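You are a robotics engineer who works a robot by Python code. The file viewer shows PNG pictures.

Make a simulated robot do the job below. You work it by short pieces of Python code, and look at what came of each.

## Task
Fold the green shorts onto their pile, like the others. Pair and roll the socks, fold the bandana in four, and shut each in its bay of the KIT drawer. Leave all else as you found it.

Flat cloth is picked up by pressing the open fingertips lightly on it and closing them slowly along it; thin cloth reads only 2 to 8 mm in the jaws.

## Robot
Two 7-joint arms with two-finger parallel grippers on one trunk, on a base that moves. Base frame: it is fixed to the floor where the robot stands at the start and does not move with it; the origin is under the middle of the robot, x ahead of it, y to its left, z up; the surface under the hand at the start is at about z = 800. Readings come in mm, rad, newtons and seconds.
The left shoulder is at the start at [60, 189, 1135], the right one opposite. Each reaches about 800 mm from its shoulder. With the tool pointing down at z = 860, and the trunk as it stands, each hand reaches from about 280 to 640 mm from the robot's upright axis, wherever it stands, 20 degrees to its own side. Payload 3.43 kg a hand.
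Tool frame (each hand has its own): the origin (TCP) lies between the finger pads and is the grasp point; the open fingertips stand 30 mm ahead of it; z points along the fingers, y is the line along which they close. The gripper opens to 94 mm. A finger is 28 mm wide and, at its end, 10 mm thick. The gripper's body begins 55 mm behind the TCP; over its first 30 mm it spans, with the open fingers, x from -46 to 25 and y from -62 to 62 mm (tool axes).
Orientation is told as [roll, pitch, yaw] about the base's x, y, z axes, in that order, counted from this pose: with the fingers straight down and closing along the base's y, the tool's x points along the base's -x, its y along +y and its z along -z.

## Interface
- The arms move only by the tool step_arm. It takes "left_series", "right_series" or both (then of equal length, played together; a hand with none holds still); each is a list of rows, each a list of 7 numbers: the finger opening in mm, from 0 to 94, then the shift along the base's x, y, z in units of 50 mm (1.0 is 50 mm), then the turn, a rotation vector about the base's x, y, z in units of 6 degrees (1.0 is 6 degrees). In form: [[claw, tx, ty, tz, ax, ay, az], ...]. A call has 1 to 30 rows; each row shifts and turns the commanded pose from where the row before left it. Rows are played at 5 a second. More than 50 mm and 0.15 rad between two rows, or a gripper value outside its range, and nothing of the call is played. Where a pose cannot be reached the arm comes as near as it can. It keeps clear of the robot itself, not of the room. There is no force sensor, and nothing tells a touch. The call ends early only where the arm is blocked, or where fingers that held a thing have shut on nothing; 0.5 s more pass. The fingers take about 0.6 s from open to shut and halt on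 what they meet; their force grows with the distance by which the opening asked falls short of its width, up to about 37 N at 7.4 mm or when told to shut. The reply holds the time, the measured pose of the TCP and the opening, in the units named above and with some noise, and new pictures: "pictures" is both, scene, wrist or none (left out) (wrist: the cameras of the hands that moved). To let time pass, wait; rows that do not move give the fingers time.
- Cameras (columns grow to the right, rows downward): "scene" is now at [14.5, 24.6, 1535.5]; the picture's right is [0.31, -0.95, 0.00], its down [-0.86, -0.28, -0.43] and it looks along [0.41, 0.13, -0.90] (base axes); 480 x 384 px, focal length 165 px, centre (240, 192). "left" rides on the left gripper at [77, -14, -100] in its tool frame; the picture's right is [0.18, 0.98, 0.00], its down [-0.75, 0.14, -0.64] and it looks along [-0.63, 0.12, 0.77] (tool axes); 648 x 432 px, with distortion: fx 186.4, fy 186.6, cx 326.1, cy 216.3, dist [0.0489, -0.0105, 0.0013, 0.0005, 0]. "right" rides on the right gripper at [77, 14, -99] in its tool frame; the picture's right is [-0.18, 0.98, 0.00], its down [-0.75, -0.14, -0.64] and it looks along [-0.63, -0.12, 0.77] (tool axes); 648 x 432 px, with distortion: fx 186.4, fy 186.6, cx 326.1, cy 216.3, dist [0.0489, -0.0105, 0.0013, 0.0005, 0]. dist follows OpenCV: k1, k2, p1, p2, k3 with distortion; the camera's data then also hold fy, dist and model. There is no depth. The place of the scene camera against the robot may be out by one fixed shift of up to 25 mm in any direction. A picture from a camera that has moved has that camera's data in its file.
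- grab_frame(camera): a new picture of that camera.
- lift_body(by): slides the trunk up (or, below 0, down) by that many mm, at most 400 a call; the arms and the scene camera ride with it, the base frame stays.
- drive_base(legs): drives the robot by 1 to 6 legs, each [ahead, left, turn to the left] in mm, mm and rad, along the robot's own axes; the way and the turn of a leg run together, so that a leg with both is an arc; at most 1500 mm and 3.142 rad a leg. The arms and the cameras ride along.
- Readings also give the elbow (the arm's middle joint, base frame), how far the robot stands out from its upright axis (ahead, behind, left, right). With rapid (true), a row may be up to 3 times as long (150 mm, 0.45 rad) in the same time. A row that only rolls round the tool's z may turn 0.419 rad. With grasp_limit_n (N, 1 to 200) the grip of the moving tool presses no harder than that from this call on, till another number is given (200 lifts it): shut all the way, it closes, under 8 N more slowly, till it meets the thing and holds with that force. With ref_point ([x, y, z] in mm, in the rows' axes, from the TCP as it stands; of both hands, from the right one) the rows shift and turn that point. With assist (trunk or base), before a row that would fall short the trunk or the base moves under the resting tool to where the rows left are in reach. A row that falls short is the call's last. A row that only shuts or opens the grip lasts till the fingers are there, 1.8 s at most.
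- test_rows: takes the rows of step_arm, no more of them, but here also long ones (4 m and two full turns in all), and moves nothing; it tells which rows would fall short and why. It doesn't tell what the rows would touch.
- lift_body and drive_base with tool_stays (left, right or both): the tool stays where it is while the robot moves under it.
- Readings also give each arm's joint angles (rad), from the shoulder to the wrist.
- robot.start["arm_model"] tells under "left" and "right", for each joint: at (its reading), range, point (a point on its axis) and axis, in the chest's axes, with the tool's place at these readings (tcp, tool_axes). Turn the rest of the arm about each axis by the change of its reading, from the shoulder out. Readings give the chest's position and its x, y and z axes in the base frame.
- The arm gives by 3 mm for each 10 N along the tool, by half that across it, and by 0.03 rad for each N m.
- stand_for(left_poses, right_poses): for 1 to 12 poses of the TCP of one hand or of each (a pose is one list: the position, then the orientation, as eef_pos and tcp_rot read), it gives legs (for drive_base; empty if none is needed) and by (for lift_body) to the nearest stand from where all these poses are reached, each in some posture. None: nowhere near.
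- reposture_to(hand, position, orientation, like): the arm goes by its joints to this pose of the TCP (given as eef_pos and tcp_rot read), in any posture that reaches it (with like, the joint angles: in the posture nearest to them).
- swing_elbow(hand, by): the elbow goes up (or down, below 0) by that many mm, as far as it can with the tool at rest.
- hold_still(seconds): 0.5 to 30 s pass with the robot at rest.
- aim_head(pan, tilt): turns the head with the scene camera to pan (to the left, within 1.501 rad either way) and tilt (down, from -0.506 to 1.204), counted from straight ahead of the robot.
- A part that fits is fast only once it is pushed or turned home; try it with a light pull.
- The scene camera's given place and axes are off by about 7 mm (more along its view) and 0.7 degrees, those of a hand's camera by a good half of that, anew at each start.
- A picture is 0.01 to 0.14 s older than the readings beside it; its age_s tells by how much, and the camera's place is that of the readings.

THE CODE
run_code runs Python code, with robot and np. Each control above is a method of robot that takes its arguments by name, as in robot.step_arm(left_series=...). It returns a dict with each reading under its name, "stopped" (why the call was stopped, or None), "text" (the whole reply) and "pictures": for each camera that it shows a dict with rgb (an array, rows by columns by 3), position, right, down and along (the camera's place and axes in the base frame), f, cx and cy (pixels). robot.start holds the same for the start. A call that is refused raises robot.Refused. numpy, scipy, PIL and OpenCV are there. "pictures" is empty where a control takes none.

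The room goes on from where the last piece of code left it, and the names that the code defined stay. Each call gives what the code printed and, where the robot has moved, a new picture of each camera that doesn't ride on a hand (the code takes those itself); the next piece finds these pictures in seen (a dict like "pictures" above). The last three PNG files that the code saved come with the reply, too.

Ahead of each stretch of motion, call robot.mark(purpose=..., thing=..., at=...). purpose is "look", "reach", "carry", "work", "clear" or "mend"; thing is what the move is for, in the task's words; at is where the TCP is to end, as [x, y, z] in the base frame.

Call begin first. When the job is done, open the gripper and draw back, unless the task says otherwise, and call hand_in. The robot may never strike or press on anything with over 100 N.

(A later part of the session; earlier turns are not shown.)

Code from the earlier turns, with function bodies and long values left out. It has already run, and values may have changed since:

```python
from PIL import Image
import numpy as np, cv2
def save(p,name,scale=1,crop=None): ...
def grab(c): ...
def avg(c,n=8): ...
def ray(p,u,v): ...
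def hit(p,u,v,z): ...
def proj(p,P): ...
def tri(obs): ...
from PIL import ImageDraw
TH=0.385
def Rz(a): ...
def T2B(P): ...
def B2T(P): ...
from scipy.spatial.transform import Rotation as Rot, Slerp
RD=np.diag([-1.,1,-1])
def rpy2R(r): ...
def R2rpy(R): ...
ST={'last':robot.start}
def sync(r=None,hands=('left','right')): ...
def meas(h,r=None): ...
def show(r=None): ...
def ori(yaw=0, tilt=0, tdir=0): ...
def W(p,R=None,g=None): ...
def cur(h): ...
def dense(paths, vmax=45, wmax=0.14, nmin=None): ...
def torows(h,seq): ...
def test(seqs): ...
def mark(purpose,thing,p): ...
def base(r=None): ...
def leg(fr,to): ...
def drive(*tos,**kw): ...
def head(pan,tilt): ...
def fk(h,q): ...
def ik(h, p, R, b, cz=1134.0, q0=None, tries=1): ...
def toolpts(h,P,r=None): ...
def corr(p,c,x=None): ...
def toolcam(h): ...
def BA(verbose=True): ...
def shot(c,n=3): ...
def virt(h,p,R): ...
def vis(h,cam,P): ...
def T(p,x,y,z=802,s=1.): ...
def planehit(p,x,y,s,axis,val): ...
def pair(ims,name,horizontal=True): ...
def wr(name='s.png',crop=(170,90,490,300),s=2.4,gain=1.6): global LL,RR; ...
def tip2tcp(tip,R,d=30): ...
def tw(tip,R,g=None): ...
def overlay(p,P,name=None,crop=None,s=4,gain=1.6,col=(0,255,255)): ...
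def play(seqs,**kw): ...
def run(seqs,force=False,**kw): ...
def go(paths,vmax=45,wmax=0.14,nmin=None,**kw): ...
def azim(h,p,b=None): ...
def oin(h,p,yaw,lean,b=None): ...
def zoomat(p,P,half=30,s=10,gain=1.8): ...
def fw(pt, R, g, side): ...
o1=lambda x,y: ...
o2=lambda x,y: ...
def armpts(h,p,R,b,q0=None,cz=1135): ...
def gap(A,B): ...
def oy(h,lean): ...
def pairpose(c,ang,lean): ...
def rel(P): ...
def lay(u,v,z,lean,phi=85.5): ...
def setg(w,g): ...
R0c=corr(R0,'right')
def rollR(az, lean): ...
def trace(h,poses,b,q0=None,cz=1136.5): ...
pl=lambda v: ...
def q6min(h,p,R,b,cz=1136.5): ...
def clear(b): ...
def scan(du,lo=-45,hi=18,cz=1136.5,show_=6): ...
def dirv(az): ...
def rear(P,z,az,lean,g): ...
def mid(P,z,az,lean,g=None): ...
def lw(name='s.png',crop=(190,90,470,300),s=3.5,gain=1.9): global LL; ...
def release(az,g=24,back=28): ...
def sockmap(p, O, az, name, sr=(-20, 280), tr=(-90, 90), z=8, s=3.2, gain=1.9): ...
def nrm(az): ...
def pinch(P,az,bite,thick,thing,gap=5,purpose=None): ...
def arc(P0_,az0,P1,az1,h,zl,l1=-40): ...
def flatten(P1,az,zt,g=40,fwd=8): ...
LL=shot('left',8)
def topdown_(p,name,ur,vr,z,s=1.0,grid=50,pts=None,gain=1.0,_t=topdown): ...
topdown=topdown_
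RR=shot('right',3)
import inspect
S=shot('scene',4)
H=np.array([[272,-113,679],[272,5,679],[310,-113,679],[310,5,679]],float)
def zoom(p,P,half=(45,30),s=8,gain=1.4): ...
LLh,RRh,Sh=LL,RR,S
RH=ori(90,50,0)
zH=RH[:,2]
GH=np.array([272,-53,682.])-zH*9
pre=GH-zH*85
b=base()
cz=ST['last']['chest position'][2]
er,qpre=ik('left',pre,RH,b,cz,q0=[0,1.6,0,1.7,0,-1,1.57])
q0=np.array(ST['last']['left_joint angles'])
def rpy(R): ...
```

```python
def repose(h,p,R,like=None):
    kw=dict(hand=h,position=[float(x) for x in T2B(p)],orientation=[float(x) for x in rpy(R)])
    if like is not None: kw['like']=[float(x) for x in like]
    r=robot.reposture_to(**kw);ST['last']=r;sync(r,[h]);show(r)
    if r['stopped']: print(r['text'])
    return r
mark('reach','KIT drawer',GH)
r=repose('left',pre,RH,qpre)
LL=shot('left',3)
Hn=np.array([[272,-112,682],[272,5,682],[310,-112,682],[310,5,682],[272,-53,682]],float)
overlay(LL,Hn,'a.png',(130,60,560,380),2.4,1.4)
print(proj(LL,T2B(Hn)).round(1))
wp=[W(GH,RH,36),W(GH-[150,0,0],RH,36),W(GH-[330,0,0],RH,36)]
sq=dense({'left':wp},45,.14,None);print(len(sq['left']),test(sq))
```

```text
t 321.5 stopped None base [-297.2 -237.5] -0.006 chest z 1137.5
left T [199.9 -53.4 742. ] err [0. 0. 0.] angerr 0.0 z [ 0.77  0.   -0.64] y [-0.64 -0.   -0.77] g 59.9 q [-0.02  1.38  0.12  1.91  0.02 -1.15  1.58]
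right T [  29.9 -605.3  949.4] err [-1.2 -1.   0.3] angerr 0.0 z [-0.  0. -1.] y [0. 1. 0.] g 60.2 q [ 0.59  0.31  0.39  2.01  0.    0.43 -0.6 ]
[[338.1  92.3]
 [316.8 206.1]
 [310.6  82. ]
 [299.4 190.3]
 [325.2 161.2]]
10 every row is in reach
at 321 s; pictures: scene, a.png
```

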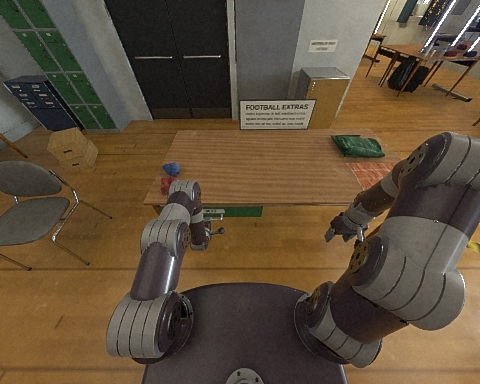

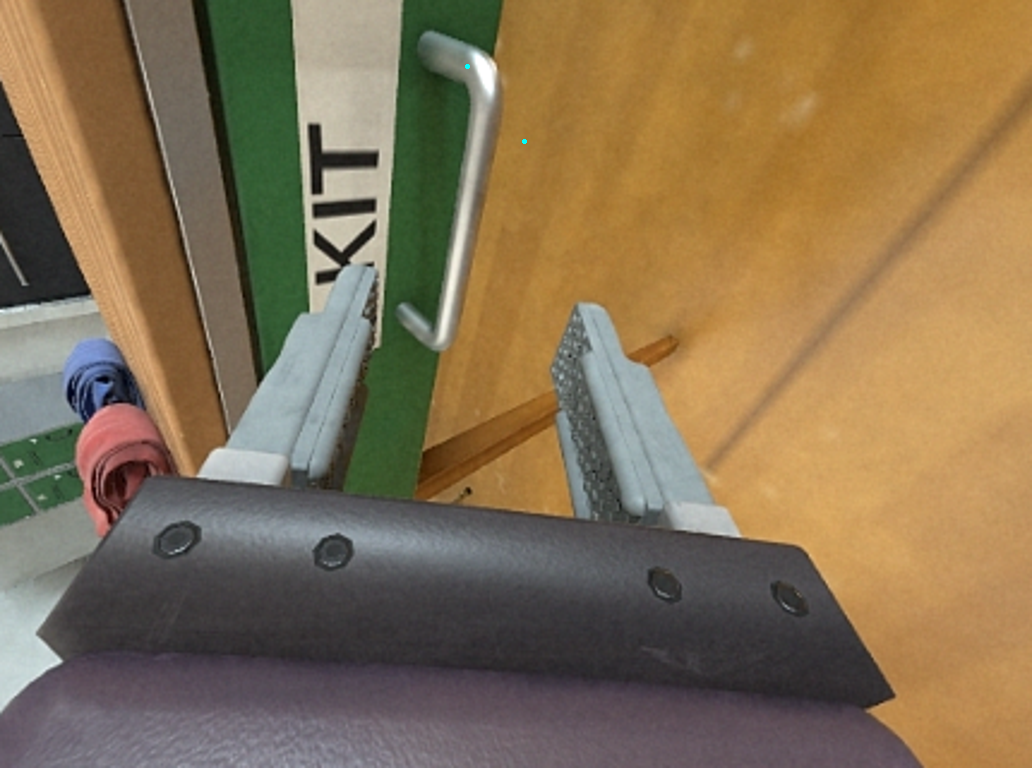

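```python
GH=np.array([274,-53,684.5])-zH*9
mark('reach','KIT drawer',GH)
r=go({'left':[W(GH-zH*25,RH,30),W(GH,RH,28),W(GH,RH,0)]},vmax=[30,13,10])
assert 6<r['left_gripper_width']<16
mark('work','KIT drawer',GH-[200,0,0])
r=go({'left':[W(GH-[12,0,0],RH,0),W(GH-[200,0,0],RH,0)]},vmax=[6,24])
S=shot('scene',4)
overlay(S,None,'a.png',(120,150,330,300),5,1.3)
wr('b.png',(0,0,648,432),1.3,1.3)
```

```text
t 323.2 stopped None base [-297.2 -237.5] -0.006 chest z 1137.5
left T [267.3 -52.3 690.8] err [0.2 0.7 0.5] angerr 0.001 z [ 0.77  0.   -0.64] y [-0.64 -0.   -0.77] g 11.6 q [-0.01  1.59  0.02  1.56  0.01 -0.89  1.57]
right T [  30.  -605.2  949.4] err [-1.  -0.9  0.3] angerr 0.0 z [-0.  0. -1.] y [0. 1. 0.] g 60.2 q [ 0.59  0.31  0.39  2.01  0.    0.43 -0.6 ]
t 325.7 stopped None base [-297.3 -237.4] -0.006 chest z 1135.9
left T [ 68.8 -51.3 689.6] err [ 1.7  1.7 -0.7] angerr 0.005 z [ 0.77 -0.   -0.64] y [-0.64 -0.   -0.77] g 11.6 q [-0.02  1.6   0.29  1.97  0.02 -1.6   1.59]
right T [  29.7 -604.3  949.7] err [-1.3 -0.   0.6] angerr 0.0 z [-0.  0. -1.] y [0. 1. 0.] g 60.2 q [ 0.59  0.32  0.36  2.03  0.    0.43 -0.6 ]
at 326 s; pictures: scene, a.png, b.png
```

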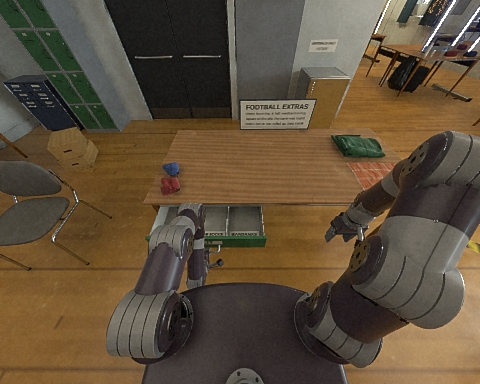

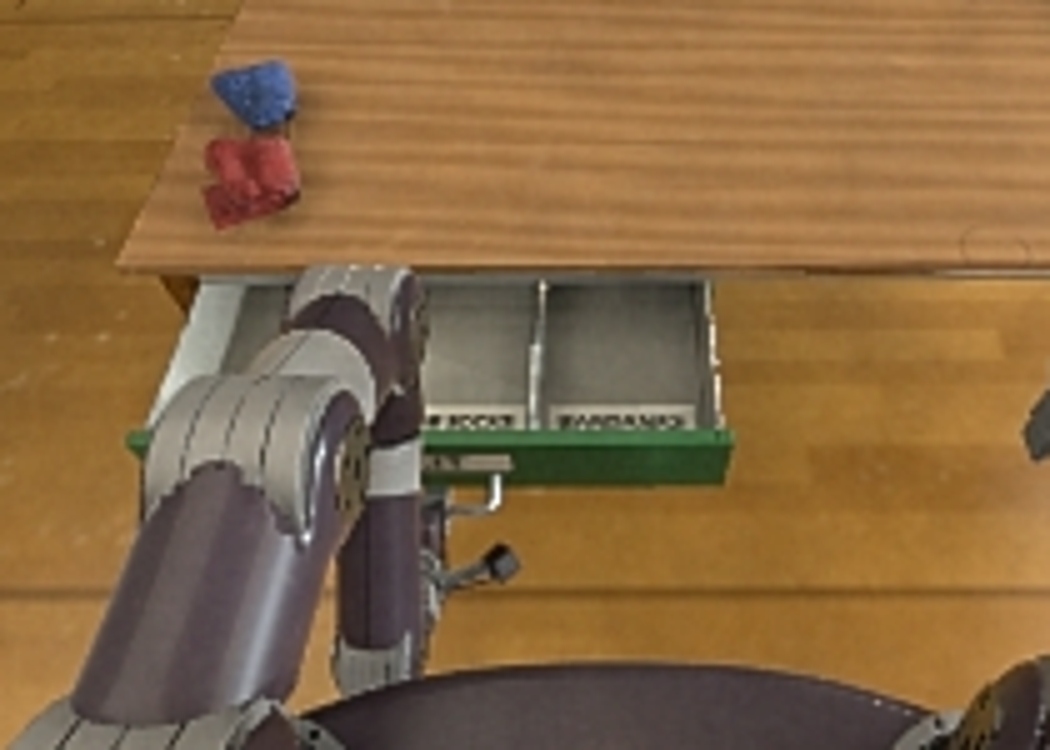

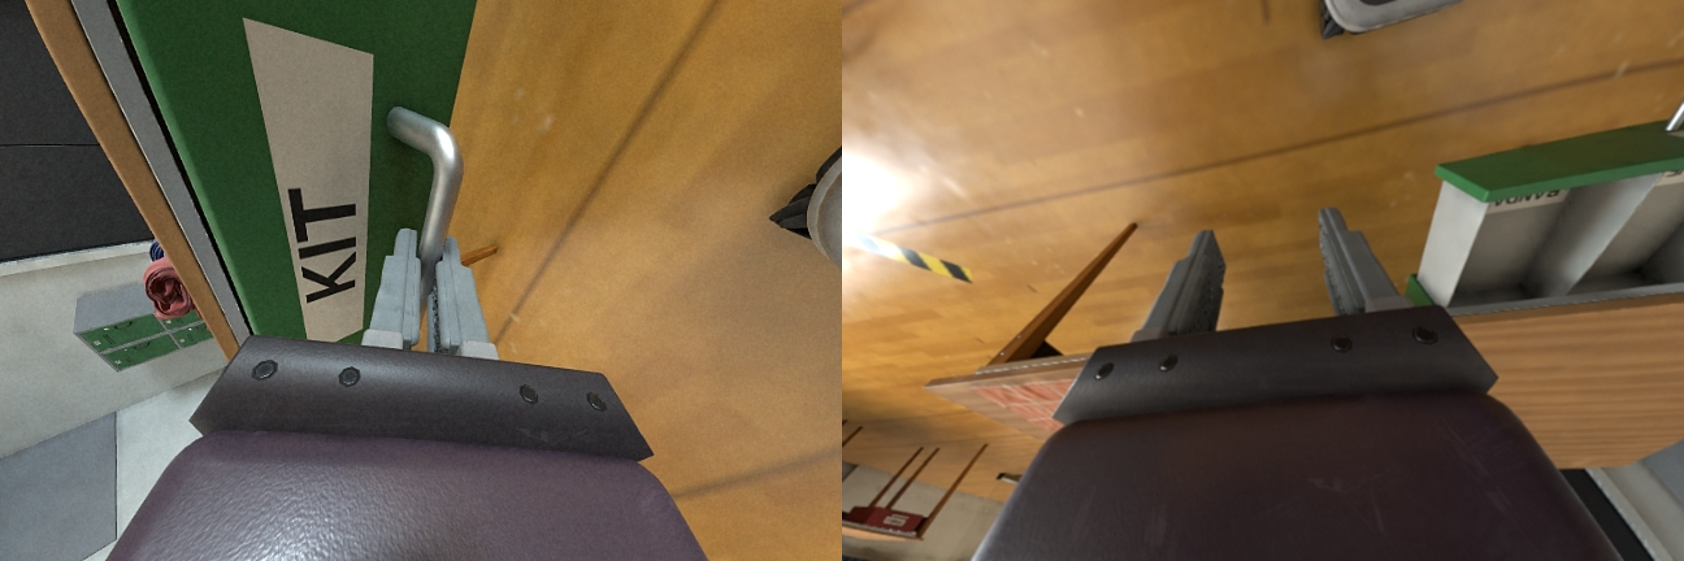

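```python
overlay(RR,None,'a.png',(410,80,648,260),5,1.8)
topdown(S,'b.png',(50,450),(-400,280),660,1.8,50,gain=1.5)
topdown(RR,'c.png',(50,500),(-400,100),660,1.8,50,gain=1.9)
```

```text
at 326 s; pictures: a.png, b.png, c.png
```

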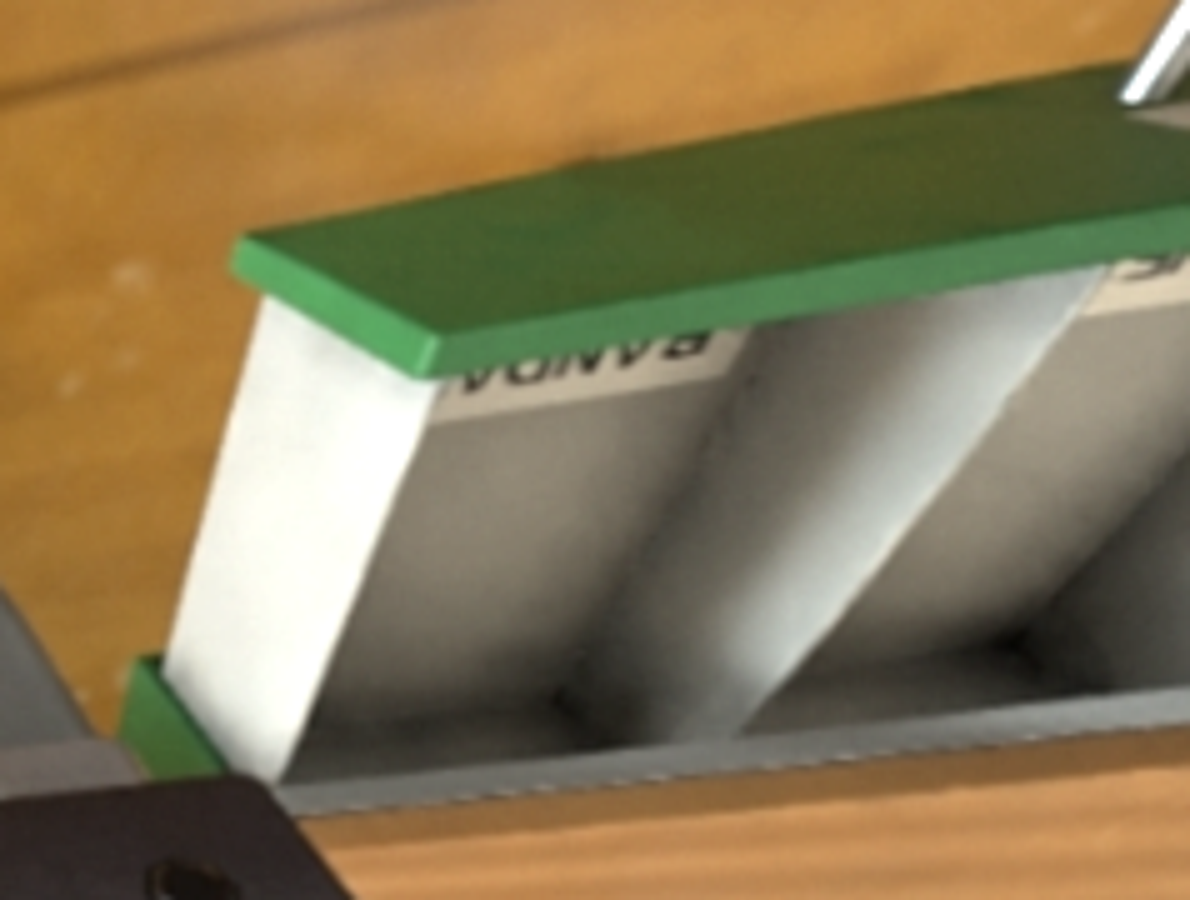

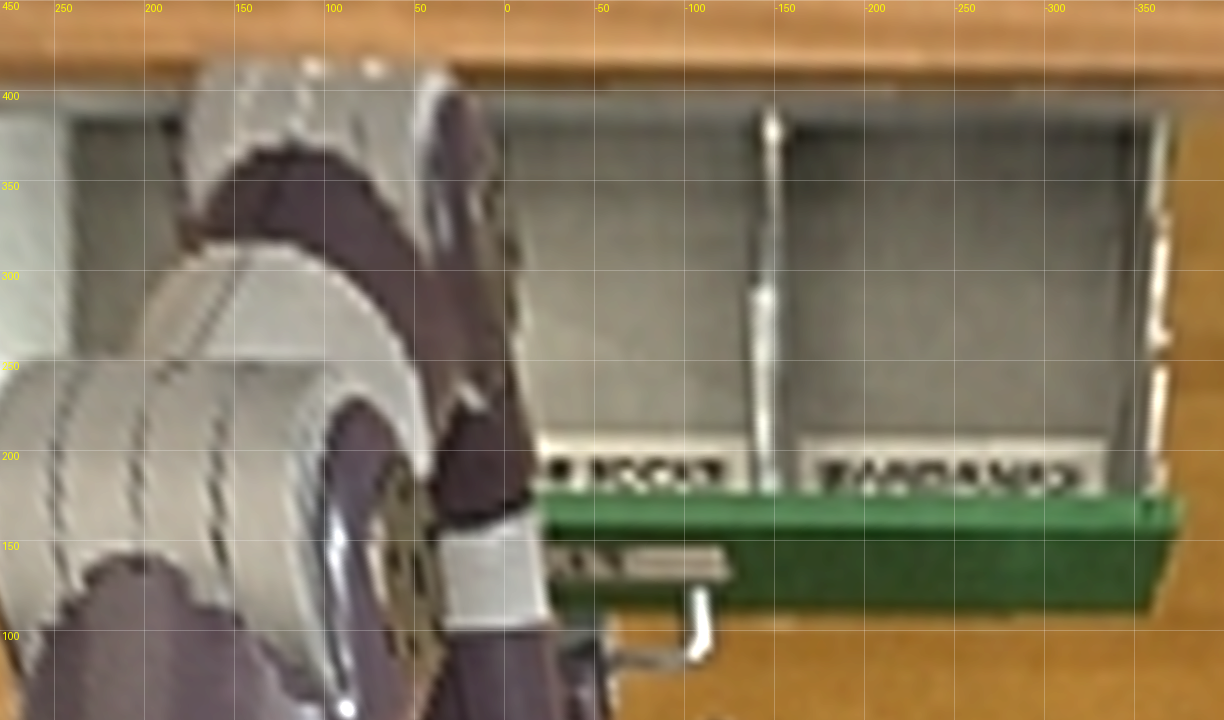

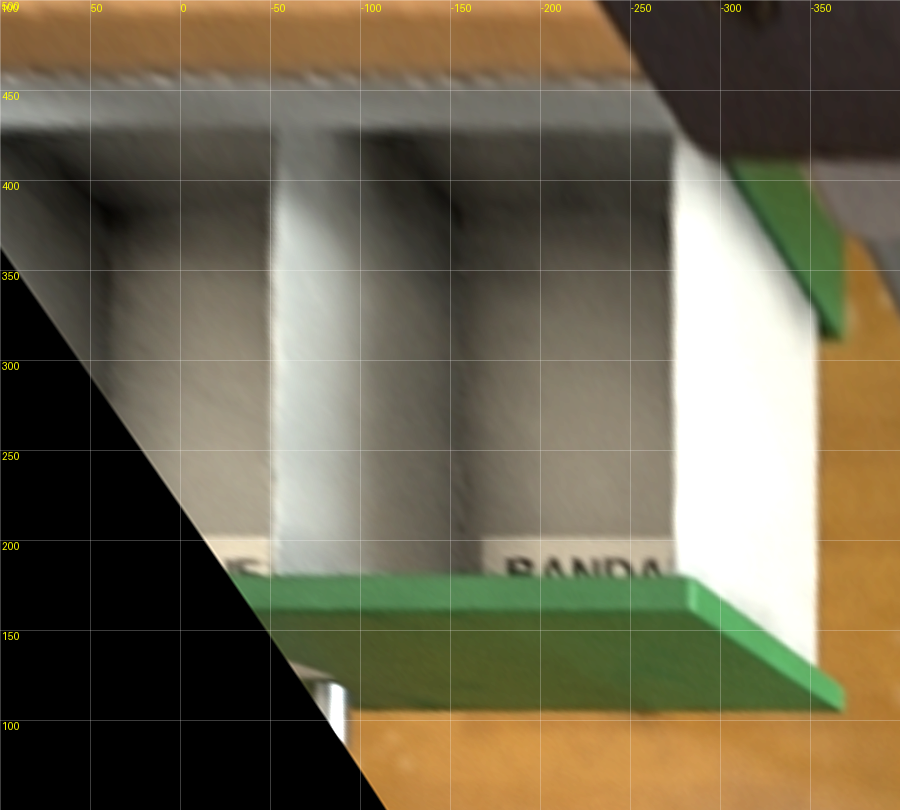

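```python
mark('work','KIT drawer',GH-[245,0,0])
for d in (224,246):
    r=go({'left':[W(GH-[d,0,0],RH,0)]},vmax=8,grasp_limit_n=18)
    pm=B2T(np.array(r['left_eef_pos']))
    if pm[0]-(GH[0]-d)>3.5: break
S=shot('scene',4)
topdown(S,'b.png',(0,450),(-400,280),660,1.8,50,gain=1.5)
lw('a.png',(190,90,470,300),3.0,1.4)
```

```text
t 326.6 stopped None base [-297.2 -237.5] -0.006 chest z 1135.8
left T [ 45.2 -51.1 689.7] err [ 2.1  1.9 -0.6] angerr 0.006 z [ 0.77 -0.   -0.64] y [-0.64 -0.   -0.77] g 11.9 q [-0.02  1.63  0.33  1.98  0.02 -1.68  1.6 ]
right T [  29.9 -604.8  949.5] err [-1.2 -0.5  0.4] angerr 0.0 z [-0.  0. -1.] y [0. 1. 0.] g 60.2 q [ 0.59  0.32  0.36  2.02  0.    0.43 -0.6 ]
t 327.6 stopped None base [-297.2 -237.5] -0.006 chest z 1135.8
left T [ 23.2 -50.8 689.4] err [ 2.1  2.2 -0.9] angerr 0.006 z [ 0.77 -0.   -0.64] y [-0.64 -0.   -0.77] g 11.9 q [-0.03  1.66  0.37  1.98  0.02 -1.75  1.6 ]
right T [  29.9 -604.6  949.6] err [-1.1 -0.3  0.5] angerr 0.0 z [-0.  0. -1.] y [0. 1. 0.] g 60.2 q [ 0.59  0.32  0.36  2.02  0.    0.43 -0.6 ]
at 328 s; pictures: scene, b.png, a.png
```

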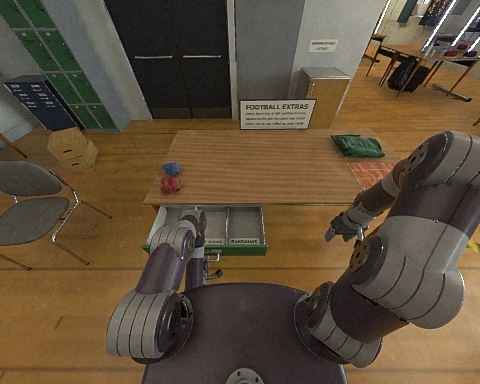

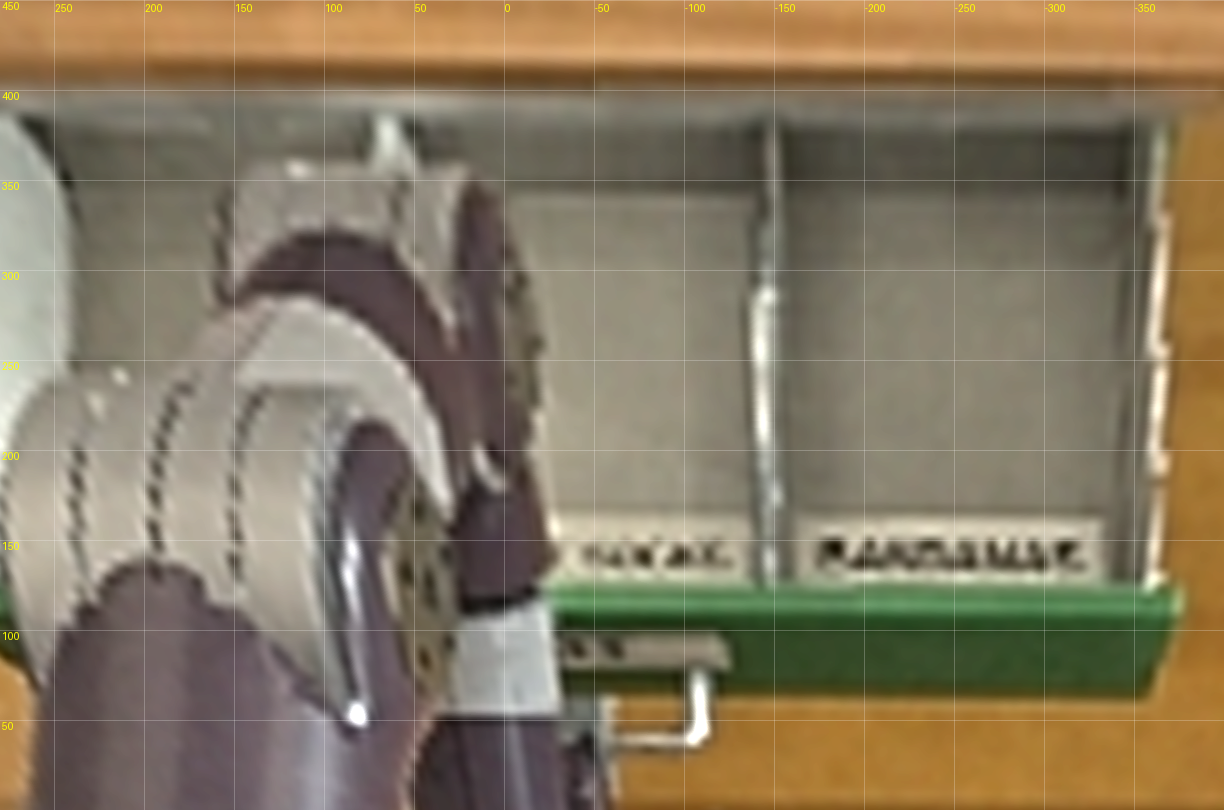

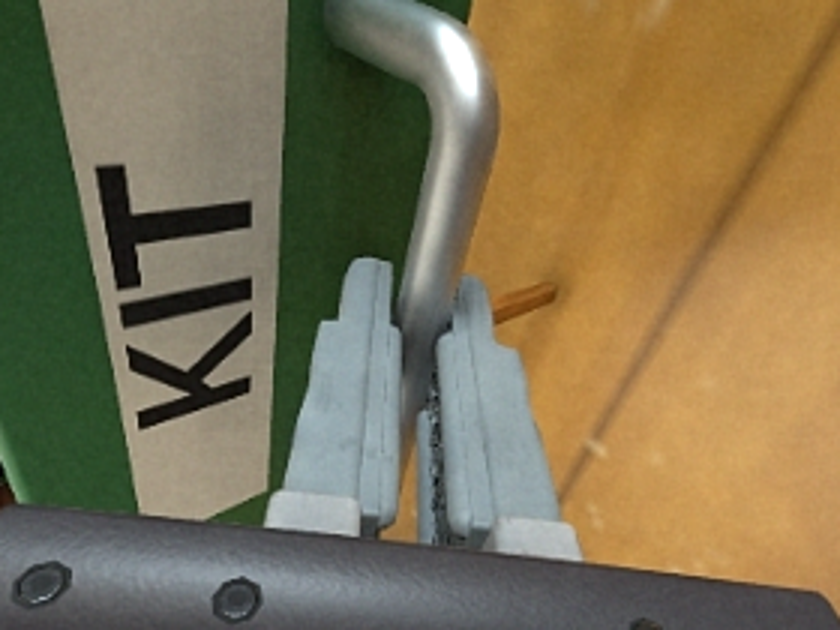

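```python
for cz in (1134,1060,1000):
    for bu in (0,50,100):
        b=(bu,-1118,0);row=[]
        q=np.array([-0.1,0.8,0,2,0,0.5,-1.57])
        for (u,z,l) in ((615,806,8),(481,925,0),(354,812,0),(354,812,-15),(315,840,-15)):
            R=ori(-90,l,180)
            er,q=ik('left',tip2tcp(np.array([u,-985,z],float),R),R,b,cz,q0=q)
            row.append(f"e{er:.0f} q3 {q[2]:.2f} q4 {q[3]:.2f} q6 {q[5]:.2f}")
        print(cz,bu,' | '.join(row))
```

```text
1134 0 e27 q3 -0.22 q4 0.99 q6 0.94 | e0 q3 -0.11 q4 1.83 q6 0.65 | e0 q3 0.17 q4 2.18 q6 0.03 | e0 q3 0.30 q4 2.32 q6 -0.44 | e0 q3 0.32 q4 2.47 q6 -0.49
1134 50 e4 q3 -0.22 q4 1.16 q6 0.94 | e0 q3 -0.10 q4 2.06 q6 0.53 | e0 q3 0.20 q4 2.34 q6 -0.14 | e0 q3 0.36 q4 2.45 q6 -0.62 | e0 q3 0.49 q4 2.55 q6 -0.66
1134 100 e0 q3 -0.12 q4 1.43 q6 0.77 | e0 q3 -0.02 q4 2.22 q6 0.41 | e0 q3 0.35 q4 2.43 q6 -0.30 | e0 q3 0.55 q4 2.49 q6 -0.79 | e0 q3 0.74 q4 2.55 q6 -0.77
1060 0 e35 q3 -0.22 q4 1.15 q6 0.94 | e0 q3 -0.18 q4 1.82 q6 0.85 | e0 q3 0.08 q4 2.28 q6 0.23 | e0 q3 0.14 q4 2.47 q6 -0.23 | e0 q3 0.27 q4 2.55 q6 -0.19
1060 50 e14 q3 -0.22 q4 1.33 q6 0.94 | e0 q3 -0.18 q4 2.04 q6 0.75 | e0 q3 0.11 q4 2.45 q6 0.09 | e0 q3 0.33 q4 2.55 q6 -0.34 | e0 q3 0.57 q4 2.55 q6 -0.22
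1060 100 e0 q3 -0.15 q4 1.50 q6 0.89 | e0 q3 -0.11 q4 2.21 q6 0.66 | e0 q3 0.42 q4 2.46 q6 0.01 | e0 q3 0.63 q4 2.55 q6 -0.40 | e5 q3 0.82 q4 2.55 q6 -0.20
1000 0 e45 q3 -0.22 q4 1.26 q6 0.94 | e11 q3 -0.22 q4 1.82 q6 0.94 | e0 q3 0.01 q4 2.30 q6 0.43 | e0 q3 0.56 q4 2.22 q6 0.14 | e0 q3 0.48 q4 2.39 q6 0.20
1000 50 e26 q3 -0.22 q4 1.43 q6 0.94 | e0 q3 -0.22 q4 1.97 q6 0.94 | e0 q3 0.03 q4 2.48 q6 0.33 | e0 q3 0.78 q4 2.27 q6 0.15 | e0 q3 0.49 q4 2.55 q6 0.18
1000 100 e8 q3 -0.22 q4 1.59 q6 0.94 | e0 q3 -0.23 q4 2.18 q6 0.88 | e0 q3 0.24 q4 2.55 q6 0.27 | e0 q3 0.64 q4 2.53 q6 0.10 | e32 q3 0.52 q4 2.55 q6 0.29
at 328 s; pictures: none, as the robot has not moved
```

```python
Gc=GH-[246,0,0]
wp=[W(Gc+[1,0,0],RH,32),W(Gc-zH*40,RH,40),W(Gc-zH*40+[0,0,75],ori(90,42,0),42)]
sq=dense({'left':wp},[10,20,38],.14,[2,2,2]);print(len(sq['left']),test(sq))
b=base();cz=ST['last']['chest position'][2]
er,qa=ik('left',wp[-1][0],wp[-1][1],b,cz);print(er,qa.round(2))
Rr=rollR(180,3);pr=np.array([b[0]+535,b[1]+128,935])
er,qb=ik('left',pr,Rr,b,cz,q0=[-0.1,1,-0.1,1.5,0,0.7,1.5]);print(er,qb.round(2))
for s in np.linspace(0,1,9):
    P_,Q_,_=fk('left',qa+(qb-qa)*s);Pt=Rz(b[2])@P_+[b[0],b[1],cz];Rt=Rz(b[2])@Q_
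    print(Pt.round(0),'tips',(Pt+Rt@[0,-31,30]).round(0),(Pt+Rt@[0,31,30]).round(0))
```

```text
7 left hand would fall short: row 7 (row 7: the arm would meet the robot's body; short by 37.0 mm and 0.07 rad; the last pose is in reach with the trunk moved by 50.0 mm; with assist the robot looks for a place from which the rows are in reach)
0.00029085234226211055 [-0.03  1.33  0.41  2.42  0.02 -1.76  1.6 ]
0.000178881339316434 [-0.12  0.97 -0.12  1.5   0.01  0.84  1.69]
[-10. -53. 791.] tips [ 34. -53. 789.] [-12. -53. 748.]
[ 23. -57. 759.] tips [ 65. -57. 753.] [ 15. -58. 716.]
[ 60. -63. 739.] tips [102. -63. 729.] [ 49. -63. 698.]
[100. -70. 734.] tips [141. -70. 720.] [ 85. -70. 694.]
[140. -77. 745.] tips [179. -78. 727.] [120. -78. 707.]
[176. -86. 771.] tips [213. -86. 750.] [153. -87. 735.]
[206. -95. 813.] tips [241. -95. 788.] [180. -95. 779.]
[ 228. -103.  868.] tips [ 260. -103.  839.] [ 198. -103.  837.]
[ 238. -109.  935.] tips [ 267. -109.  903.] [ 205. -109.  907.]
at 328 s; pictures: scene
```

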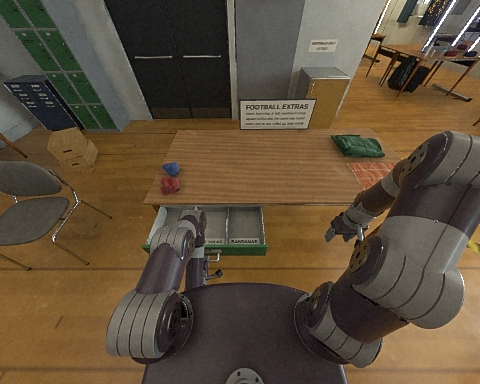

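```python
wp=[W(Gc+[1,0,0],RH,32),W(Gc-zH*32,RH,38),W([4,-53,770],ori(90,28,0),40),W([30,-55,850],ori(90,18,0),42),W([130,-62,905],ori(90,20,0),42)]
sq=dense({'left':wp},[10,20,38,45,45],.14,[2,2,1,1,1]);print(len(sq['left']),test(sq))
q=None
for w in wp:
    er,q=ik('left',w[0],w[1],b,cz,q0=q);print(round(er,1),q.round(2))
qa=q
for s in np.linspace(0,1,6):
    P_,Q_,_=fk('left',qa+(qb-qa)*s);Pt=Rz(b[2])@P_+[b[0],b[1],cz];Rt=Rz(b[2])@Q_
    print(Pt.round(0),'tips',(Pt+Rt@[0,-31,30]).round(0),(Pt+Rt@[0,31,30]).round(0))
```

```text
12 left hand would fall short: row 7, 8, 9 (row 7: the arm would meet the robot's body; short by 20.0 mm and 0.122 rad; another posture of the arm reaches the last pose; with assist the robot looks for a place from which the rows are in reach)
0.0 [-0.02  1.65  0.37  1.99  0.02 -1.74  1.59]
0.0 [-0.03  1.63  0.43  2.06  0.03 -1.85  1.61]
0.0 [-0.01  1.22  0.27  2.42  0.01 -1.26  1.59]
0.0 [-0.02  0.81  0.13  2.55  0.01 -0.66  1.59]
0.0 [-0.03  0.71 -0.05  2.35  0.06 -0.22  1.55]
[130. -62. 905.] tips [169. -62. 887.] [111. -62. 866.]
[158. -72. 901.] tips [196. -72. 880.] [136. -73. 864.]
[183. -82. 902.] tips [219. -83. 879.] [158. -83. 867.]
[205. -92. 909.] tips [239. -92. 882.] [178. -92. 876.]
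[ 224. -101.  920.] tips [ 255. -101.  891.] [ 193. -101.  889.]
[ 238. -109.  935.] tips [ 267. -109.  903.] [ 205. -109.  907.]
at 328 s; pictures: scene
```

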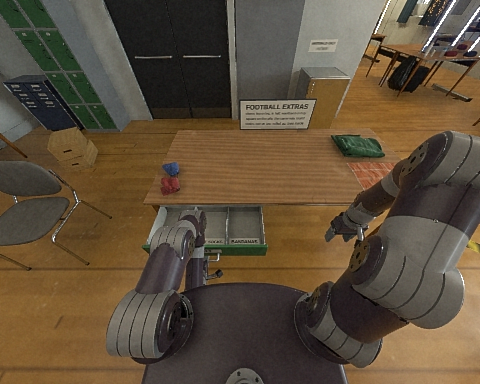

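```python
for t1,t2,u1 in ((20,12,10),(15,12,12),(12,10,15),(25,15,18)):
    wp=[W(Gc+[1,0,0],RH,32),W(Gc-zH*22,ori(90,44,0),34),W([u1,-53,760],ori(90,t1,0),34),W([u1+22,-55,825],ori(90,t2,0),36),W([120,-62,880],ori(90,20,0),42)]
    sq=dense({'left':wp},[10,20,38,45,48],.145,[2,2,1,1,1]);print(t1,t2,len(sq['left']),test(sq))
```

```text
20 12 12 every row is in reach
15 12 13 every row is in reach
12 10 13 every row is in reach
25 15 12 every row is in reach
at 328 s; pictures: scene
```

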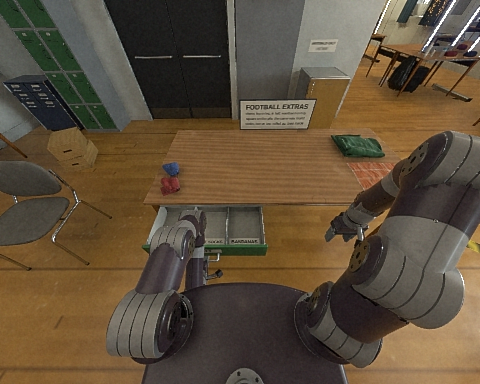

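```python
wp=[W(Gc+[1,0,0],RH,32),W(Gc-zH*24,ori(90,44,0),34),W([10,-53,760],ori(90,20,0),34),W([32,-55,825],ori(90,12,0),36),W([120,-62,882],ori(90,20,0),42)]
pr0,Rr0,_=cur('right');prr=np.array([b[0]+535,b[1]-130,929])
wr_=[W(pr0,Rr0,60)]+[W(pr0+(prr-pr0)*f,ori(90*f,3*f,180),60-18*f) for f in (0.12,0.45,0.72,1.0)]
mark('clear','KIT drawer',[120,-62,882])
r=go({'left':wp,'right':wr_},[10,20,45,48,48],.145,[2,2,1,1,1],grasp_limit_n=200)
mark('reach','bandana',pr)
r=repose('left',pr,Rr,qb)
S=shot('scene',4)
topdown(S,'b.png',(0,700),(-400,340),660,1.5,50,gain=1.5)
wr('a.png',(0,0,648,432),1.3,1.4)
```

```text
t 331.7 stopped None base [-297.2 -237.5] -0.006 chest z 1135.5
left T [119.9 -60.9 882.7] err [-0.1  1.1  0.7] angerr 0.007 z [ 0.34  0.   -0.94] y [-0.94  0.   -0.34] g 40.8 q [-0.04  0.69  0.11  2.3   0.06 -0.3   1.55]
right T [ 236.6 -367.3  929.1] err [-1.2  0.1  0.1] angerr 0.004 z [-0.05  0.   -1.  ] y [-1.   -0.    0.05] g 43.2 q [-0.12  0.85  0.14  1.36  0.01  0.85 -1.46]
t 333.9 stopped None base [-297.2 -237.5] -0.006 chest z 1135.5
left T [ 238.  -109.5  934.7] err [0. 0. 0.] angerr 0.0 z [-0.05 -0.   -1.  ] y [-1.    0.    0.05] g 40.8 q [-0.12  0.99 -0.19  1.55  0.01  0.84  1.69]
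right T [ 236.4 -367.6  929.2] err [-1.3 -0.2  0.2] angerr 0.004 z [-0.05  0.   -1.  ] y [-1.    0.    0.05] g 43.2 q [-0.12  0.84  0.14  1.37  0.01  0.84 -1.46]
at 334 s; pictures: scene, b.png, a.png
```

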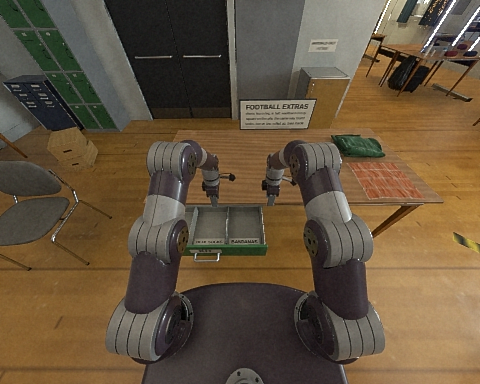

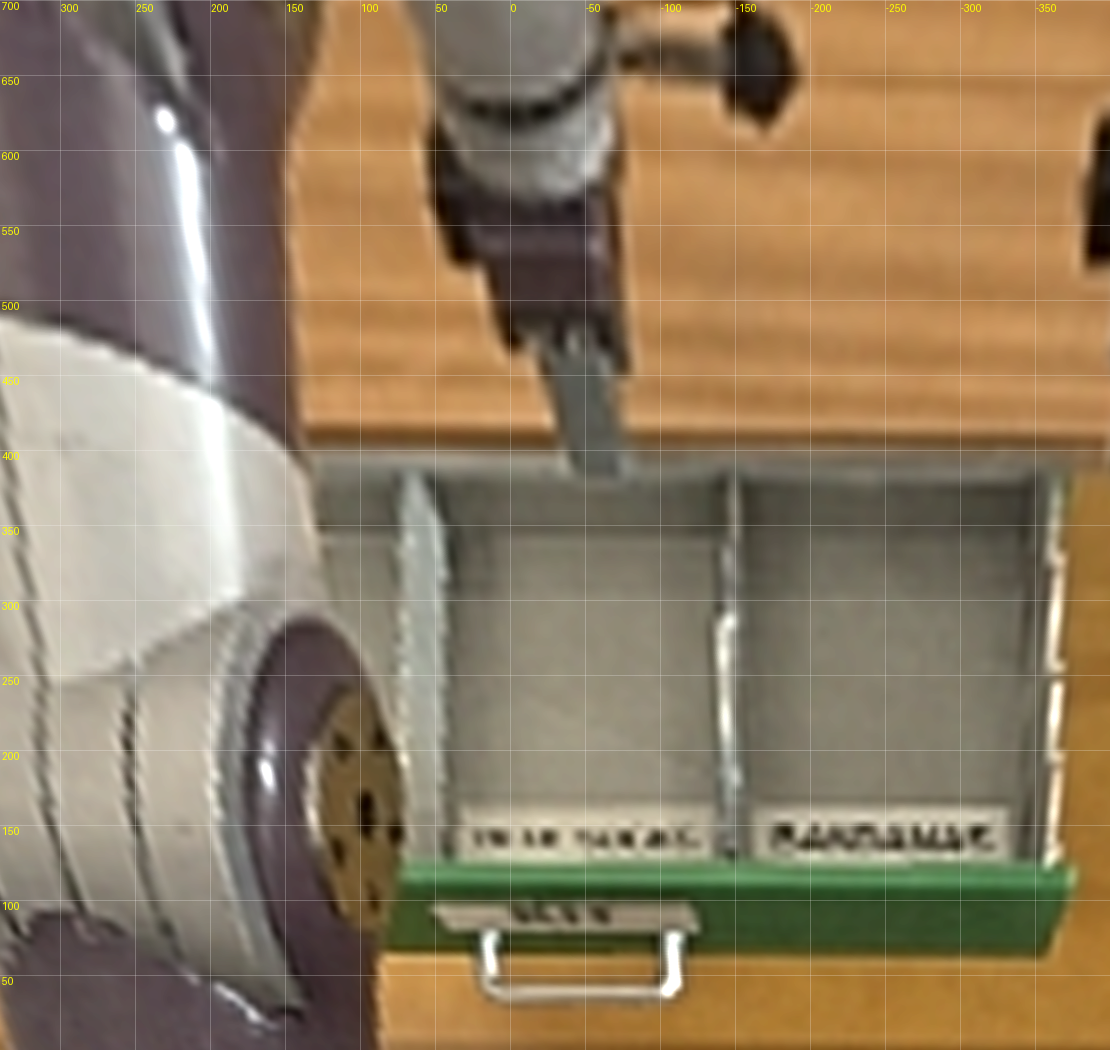

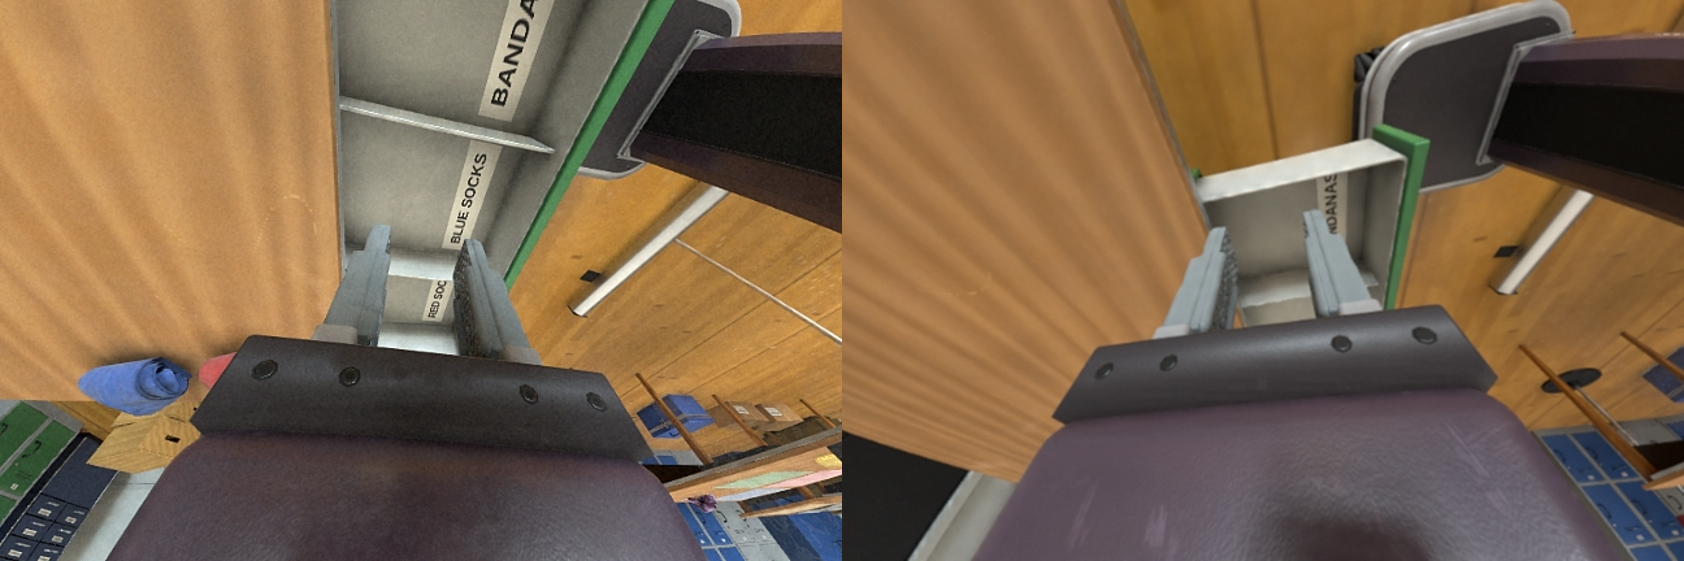

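```python
LLd,RRd,Sd=LL,RR,S
print('duct',T(LL,575,310,0,1.3),T(LL,720,195,0,1.3),T(RR,1503-842,292,0,1.3),T(RR,1585-842,198,0,1.3),'lead',T(LL,840,342,0,1.3))
print('tape',T(S,455,235,0),T(S,479,248,0))
overlay(LL,None,'a.png',(230,0,530,290),3.6,1.4)
overlay(RR,None,'b.png',(250,70,470,260),4.8,1.5)
```

```text
duct [-938.2  756.1    0. ] [-1146.3    -7.7     0. ] [-996.2  807.1    0. ] [-1112.    263.2     0. ] lead [-3178.5   813.4     0. ]
tape [  485.4 -2353.8     0. ] [  352.3 -2465.      0. ]
at 334 s; pictures: a.png, b.png
```

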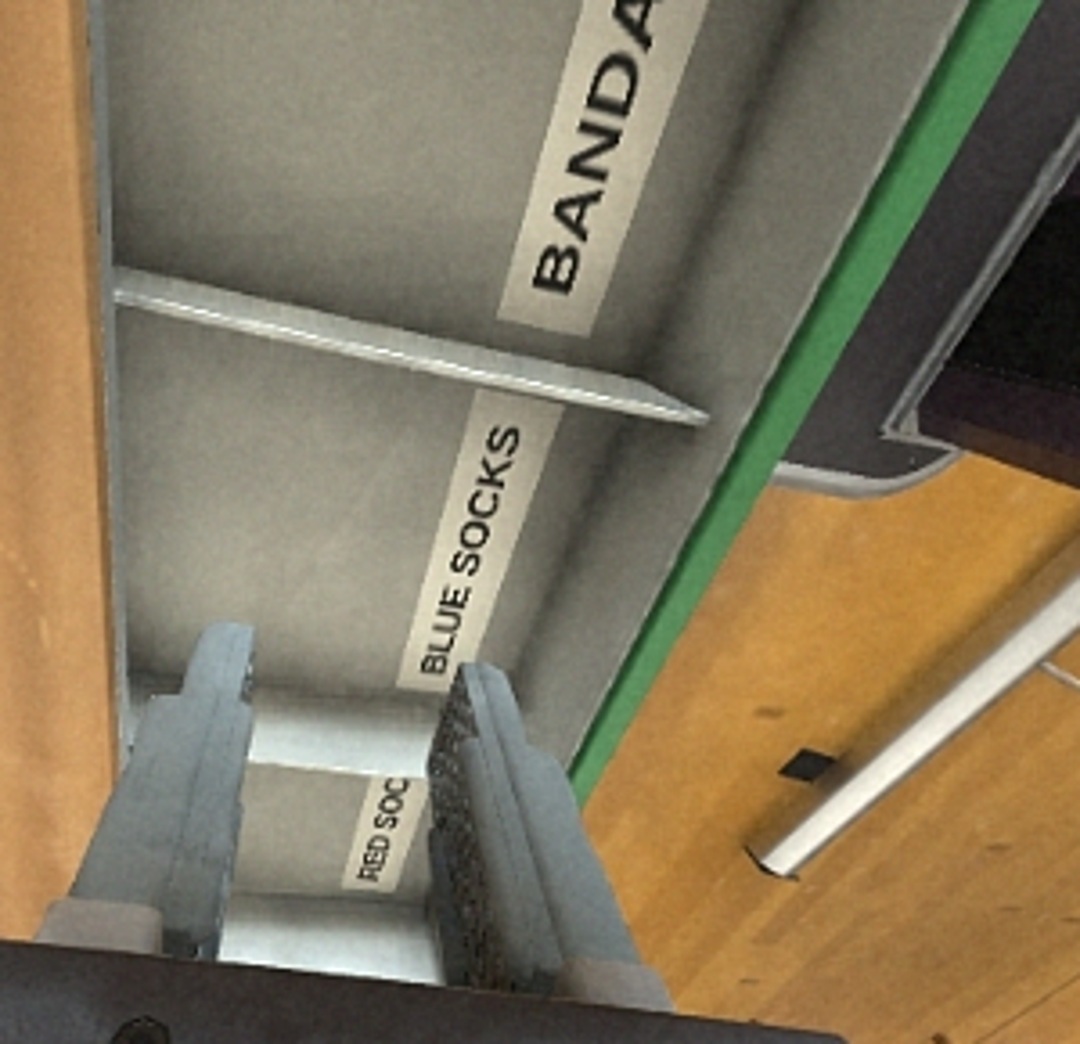

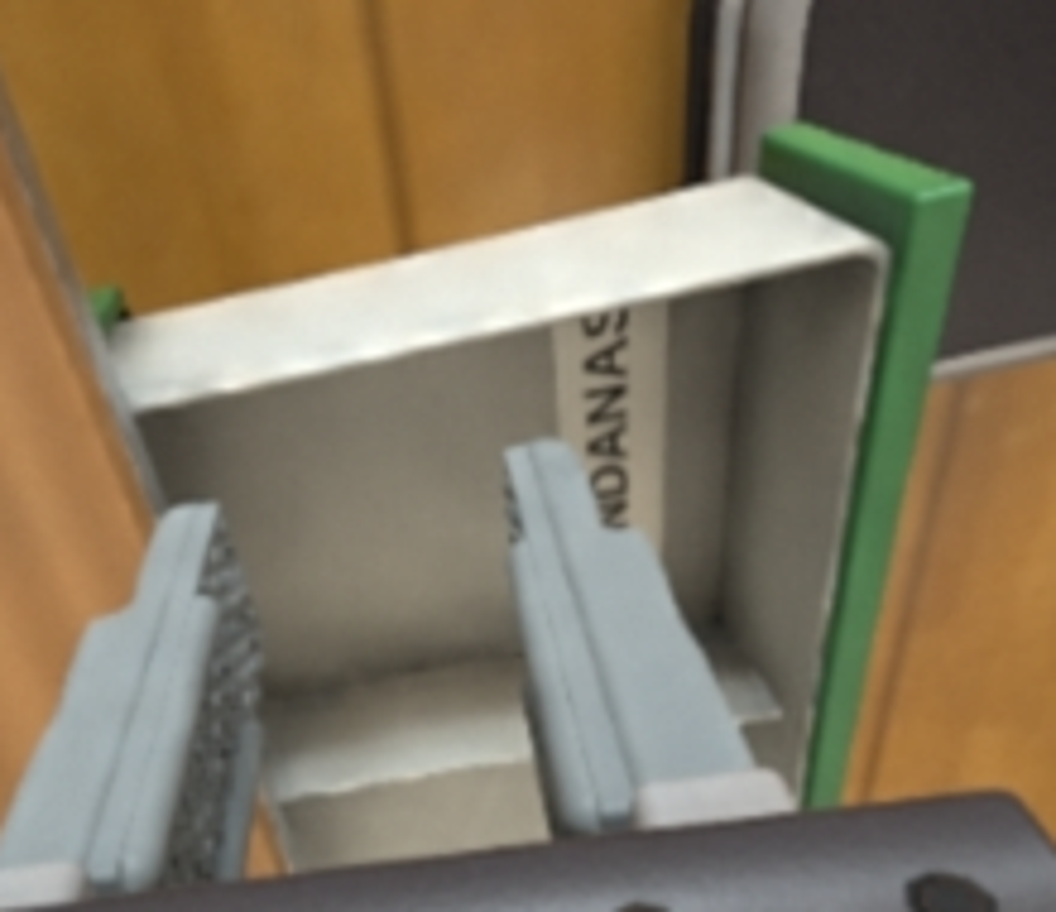

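```python
def tr(obs):
    X,res=tri(obs);print(B2T(X).round(1),[list(r) for r in res]);return B2T(X)
tr([(LL,426.7,116.1),(RR,412.7,219.2)])
tr([(LL,407.8,105.3),(RR,400.4,201.7)])
for z in (645,650,655,660):
    print(z,'L label',T(LL,230+497/3.6,318/3.6,z),T(LL,230+587/3.6,338/3.6,z),T(LL,230+580/3.6,2/3.6,z),'R label',T(RR,250+553/4.8,70+325/4.8,z),T(RR,250+668/4.8,70+305/4.8,z))
for z in (735,745,755):
    print(z,'wall top R',T(RR,250+884/4.8,70+250/4.8,z),T(RR,250+140/4.8,70+412/4.8,z),'front inner top L',T(LL,230+966/3.6,2/3.6,z),T(LL,230+575/3.6,760/3.6,z),'R',T(RR,250+812/4.8,70+750/4.8,z))
for z in (755,765,775):
    print(z,'panel top R',T(RR,250+920/4.8,70+200/4.8,z),T(RR,250+970/4.8,70+185/4.8,z),'L',T(LL,230+1040/3.6,2/3.6,z))
print('table edge',T(LL,230+88/3.6,10/3.6,800),T(LL,230+114/3.6,780/3.6,800),T(RR,250+15/4.8,70+140/4.8,798))
```

```text
[  85.9 -150.   730.6] [[np.float64(1.4), np.float64(0.5)], [np.float64(-1.1), np.float64(-0.2)]]
[  90.1 -152.2  668.5] [[np.float64(1.4), np.float64(0.5)], [np.float64(-1.1), np.float64(-0.2)]]
645 L label [ 160.5 -162.4  645. ] [ 115.3 -161.9  645. ] [ 161.3 -258.1  645. ] R label [ 156.5 -307.9  645. ] [ 110.2 -305.5  645. ]
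650 L label [ 161.7 -162.7  650. ] [ 117.1 -162.3  650. ] [ 162.6 -257.1  650. ] R label [ 157.4 -309.6  650. ] [ 111.7 -307.3  650. ]
655 L label [ 163. -163.  655.] [ 119.  -162.6  655. ] [ 163.9 -256.2  655. ] R label [ 158.4 -311.4  655. ] [ 113.3 -309.1  655. ]
660 L label [ 164.3 -163.3  660. ] [ 120.9 -162.9  660. ] [ 165.1 -255.2  660. ] R label [ 159.3 -313.2  660. ] [ 114.8 -310.8  660. ]
735 wall top R [  75.  -339.2  735. ] [ 308.  -340.7  735. ] front inner top L [  74.1 -260.4  735. ] [ 74.   18.9 735. ] R [  70.1 -128.8  735. ]
745 wall top R [  80.3 -342.8  745. ] [ 305.2 -344.2  745. ] front inner top L [  80.5 -257.9  745. ] [ 80.3  11.8 745. ] R [  75.5 -139.6  745. ]
755 wall top R [  85.5 -346.3  755. ] [ 302.5 -347.6  755. ] front inner top L [  86.8 -255.3  755. ] [ 86.7   4.6 755. ] R [  81.  -150.4  755. ]
755 panel top R [  78.3 -357.1  755. ] [  65.9 -357.9  755. ] L [  66.8 -259.   755. ]
765 panel top R [  83.9 -360.2  765. ] [  71.9 -361.   765. ] L [  73.9 -256.3  765. ]
775 panel top R [  89.4 -363.4  775. ] [  77.9 -364.1  775. ] L [  81.  -253.6  775. ]
table edge [ 305. -208.  800.] [309.4  10.  800. ] [ 295.2 -422.7  798. ]
at 334 s; pictures: none, as the robot has not moved
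```

```python
mark('reach','bandana',[625,-990,935])
r=drive((88,-1118,0.0))
S=shot('scene',4)
topdown(S,'b.png',(270,760),(-1380,-880),800,2.0,50,gain=1.4)
wr('a.png',(100,0,560,330),1.8,1.4)
```

```text
t 338.9 stopped None base [   91.8 -1097.1] -0.002 chest z 1135.8
left T [ 621.4 -966.8  934.9] err [0. 0. 0.] angerr 0.0 z [-0.05 -0.   -1.  ] y [-1.   -0.01  0.05] g 40.8 q [-0.12  0.99 -0.18  1.56  0.01  0.83  1.69]
right T [  622.6 -1225.5   929.7] err [0. 0. 0.] angerr 0.0 z [-0.05  0.   -1.  ] y [-1.   -0.01  0.05] g 43.2 q [-0.12  0.84  0.14  1.37  0.01  0.84 -1.46]
at 339 s; pictures: scene, b.png, a.png
```

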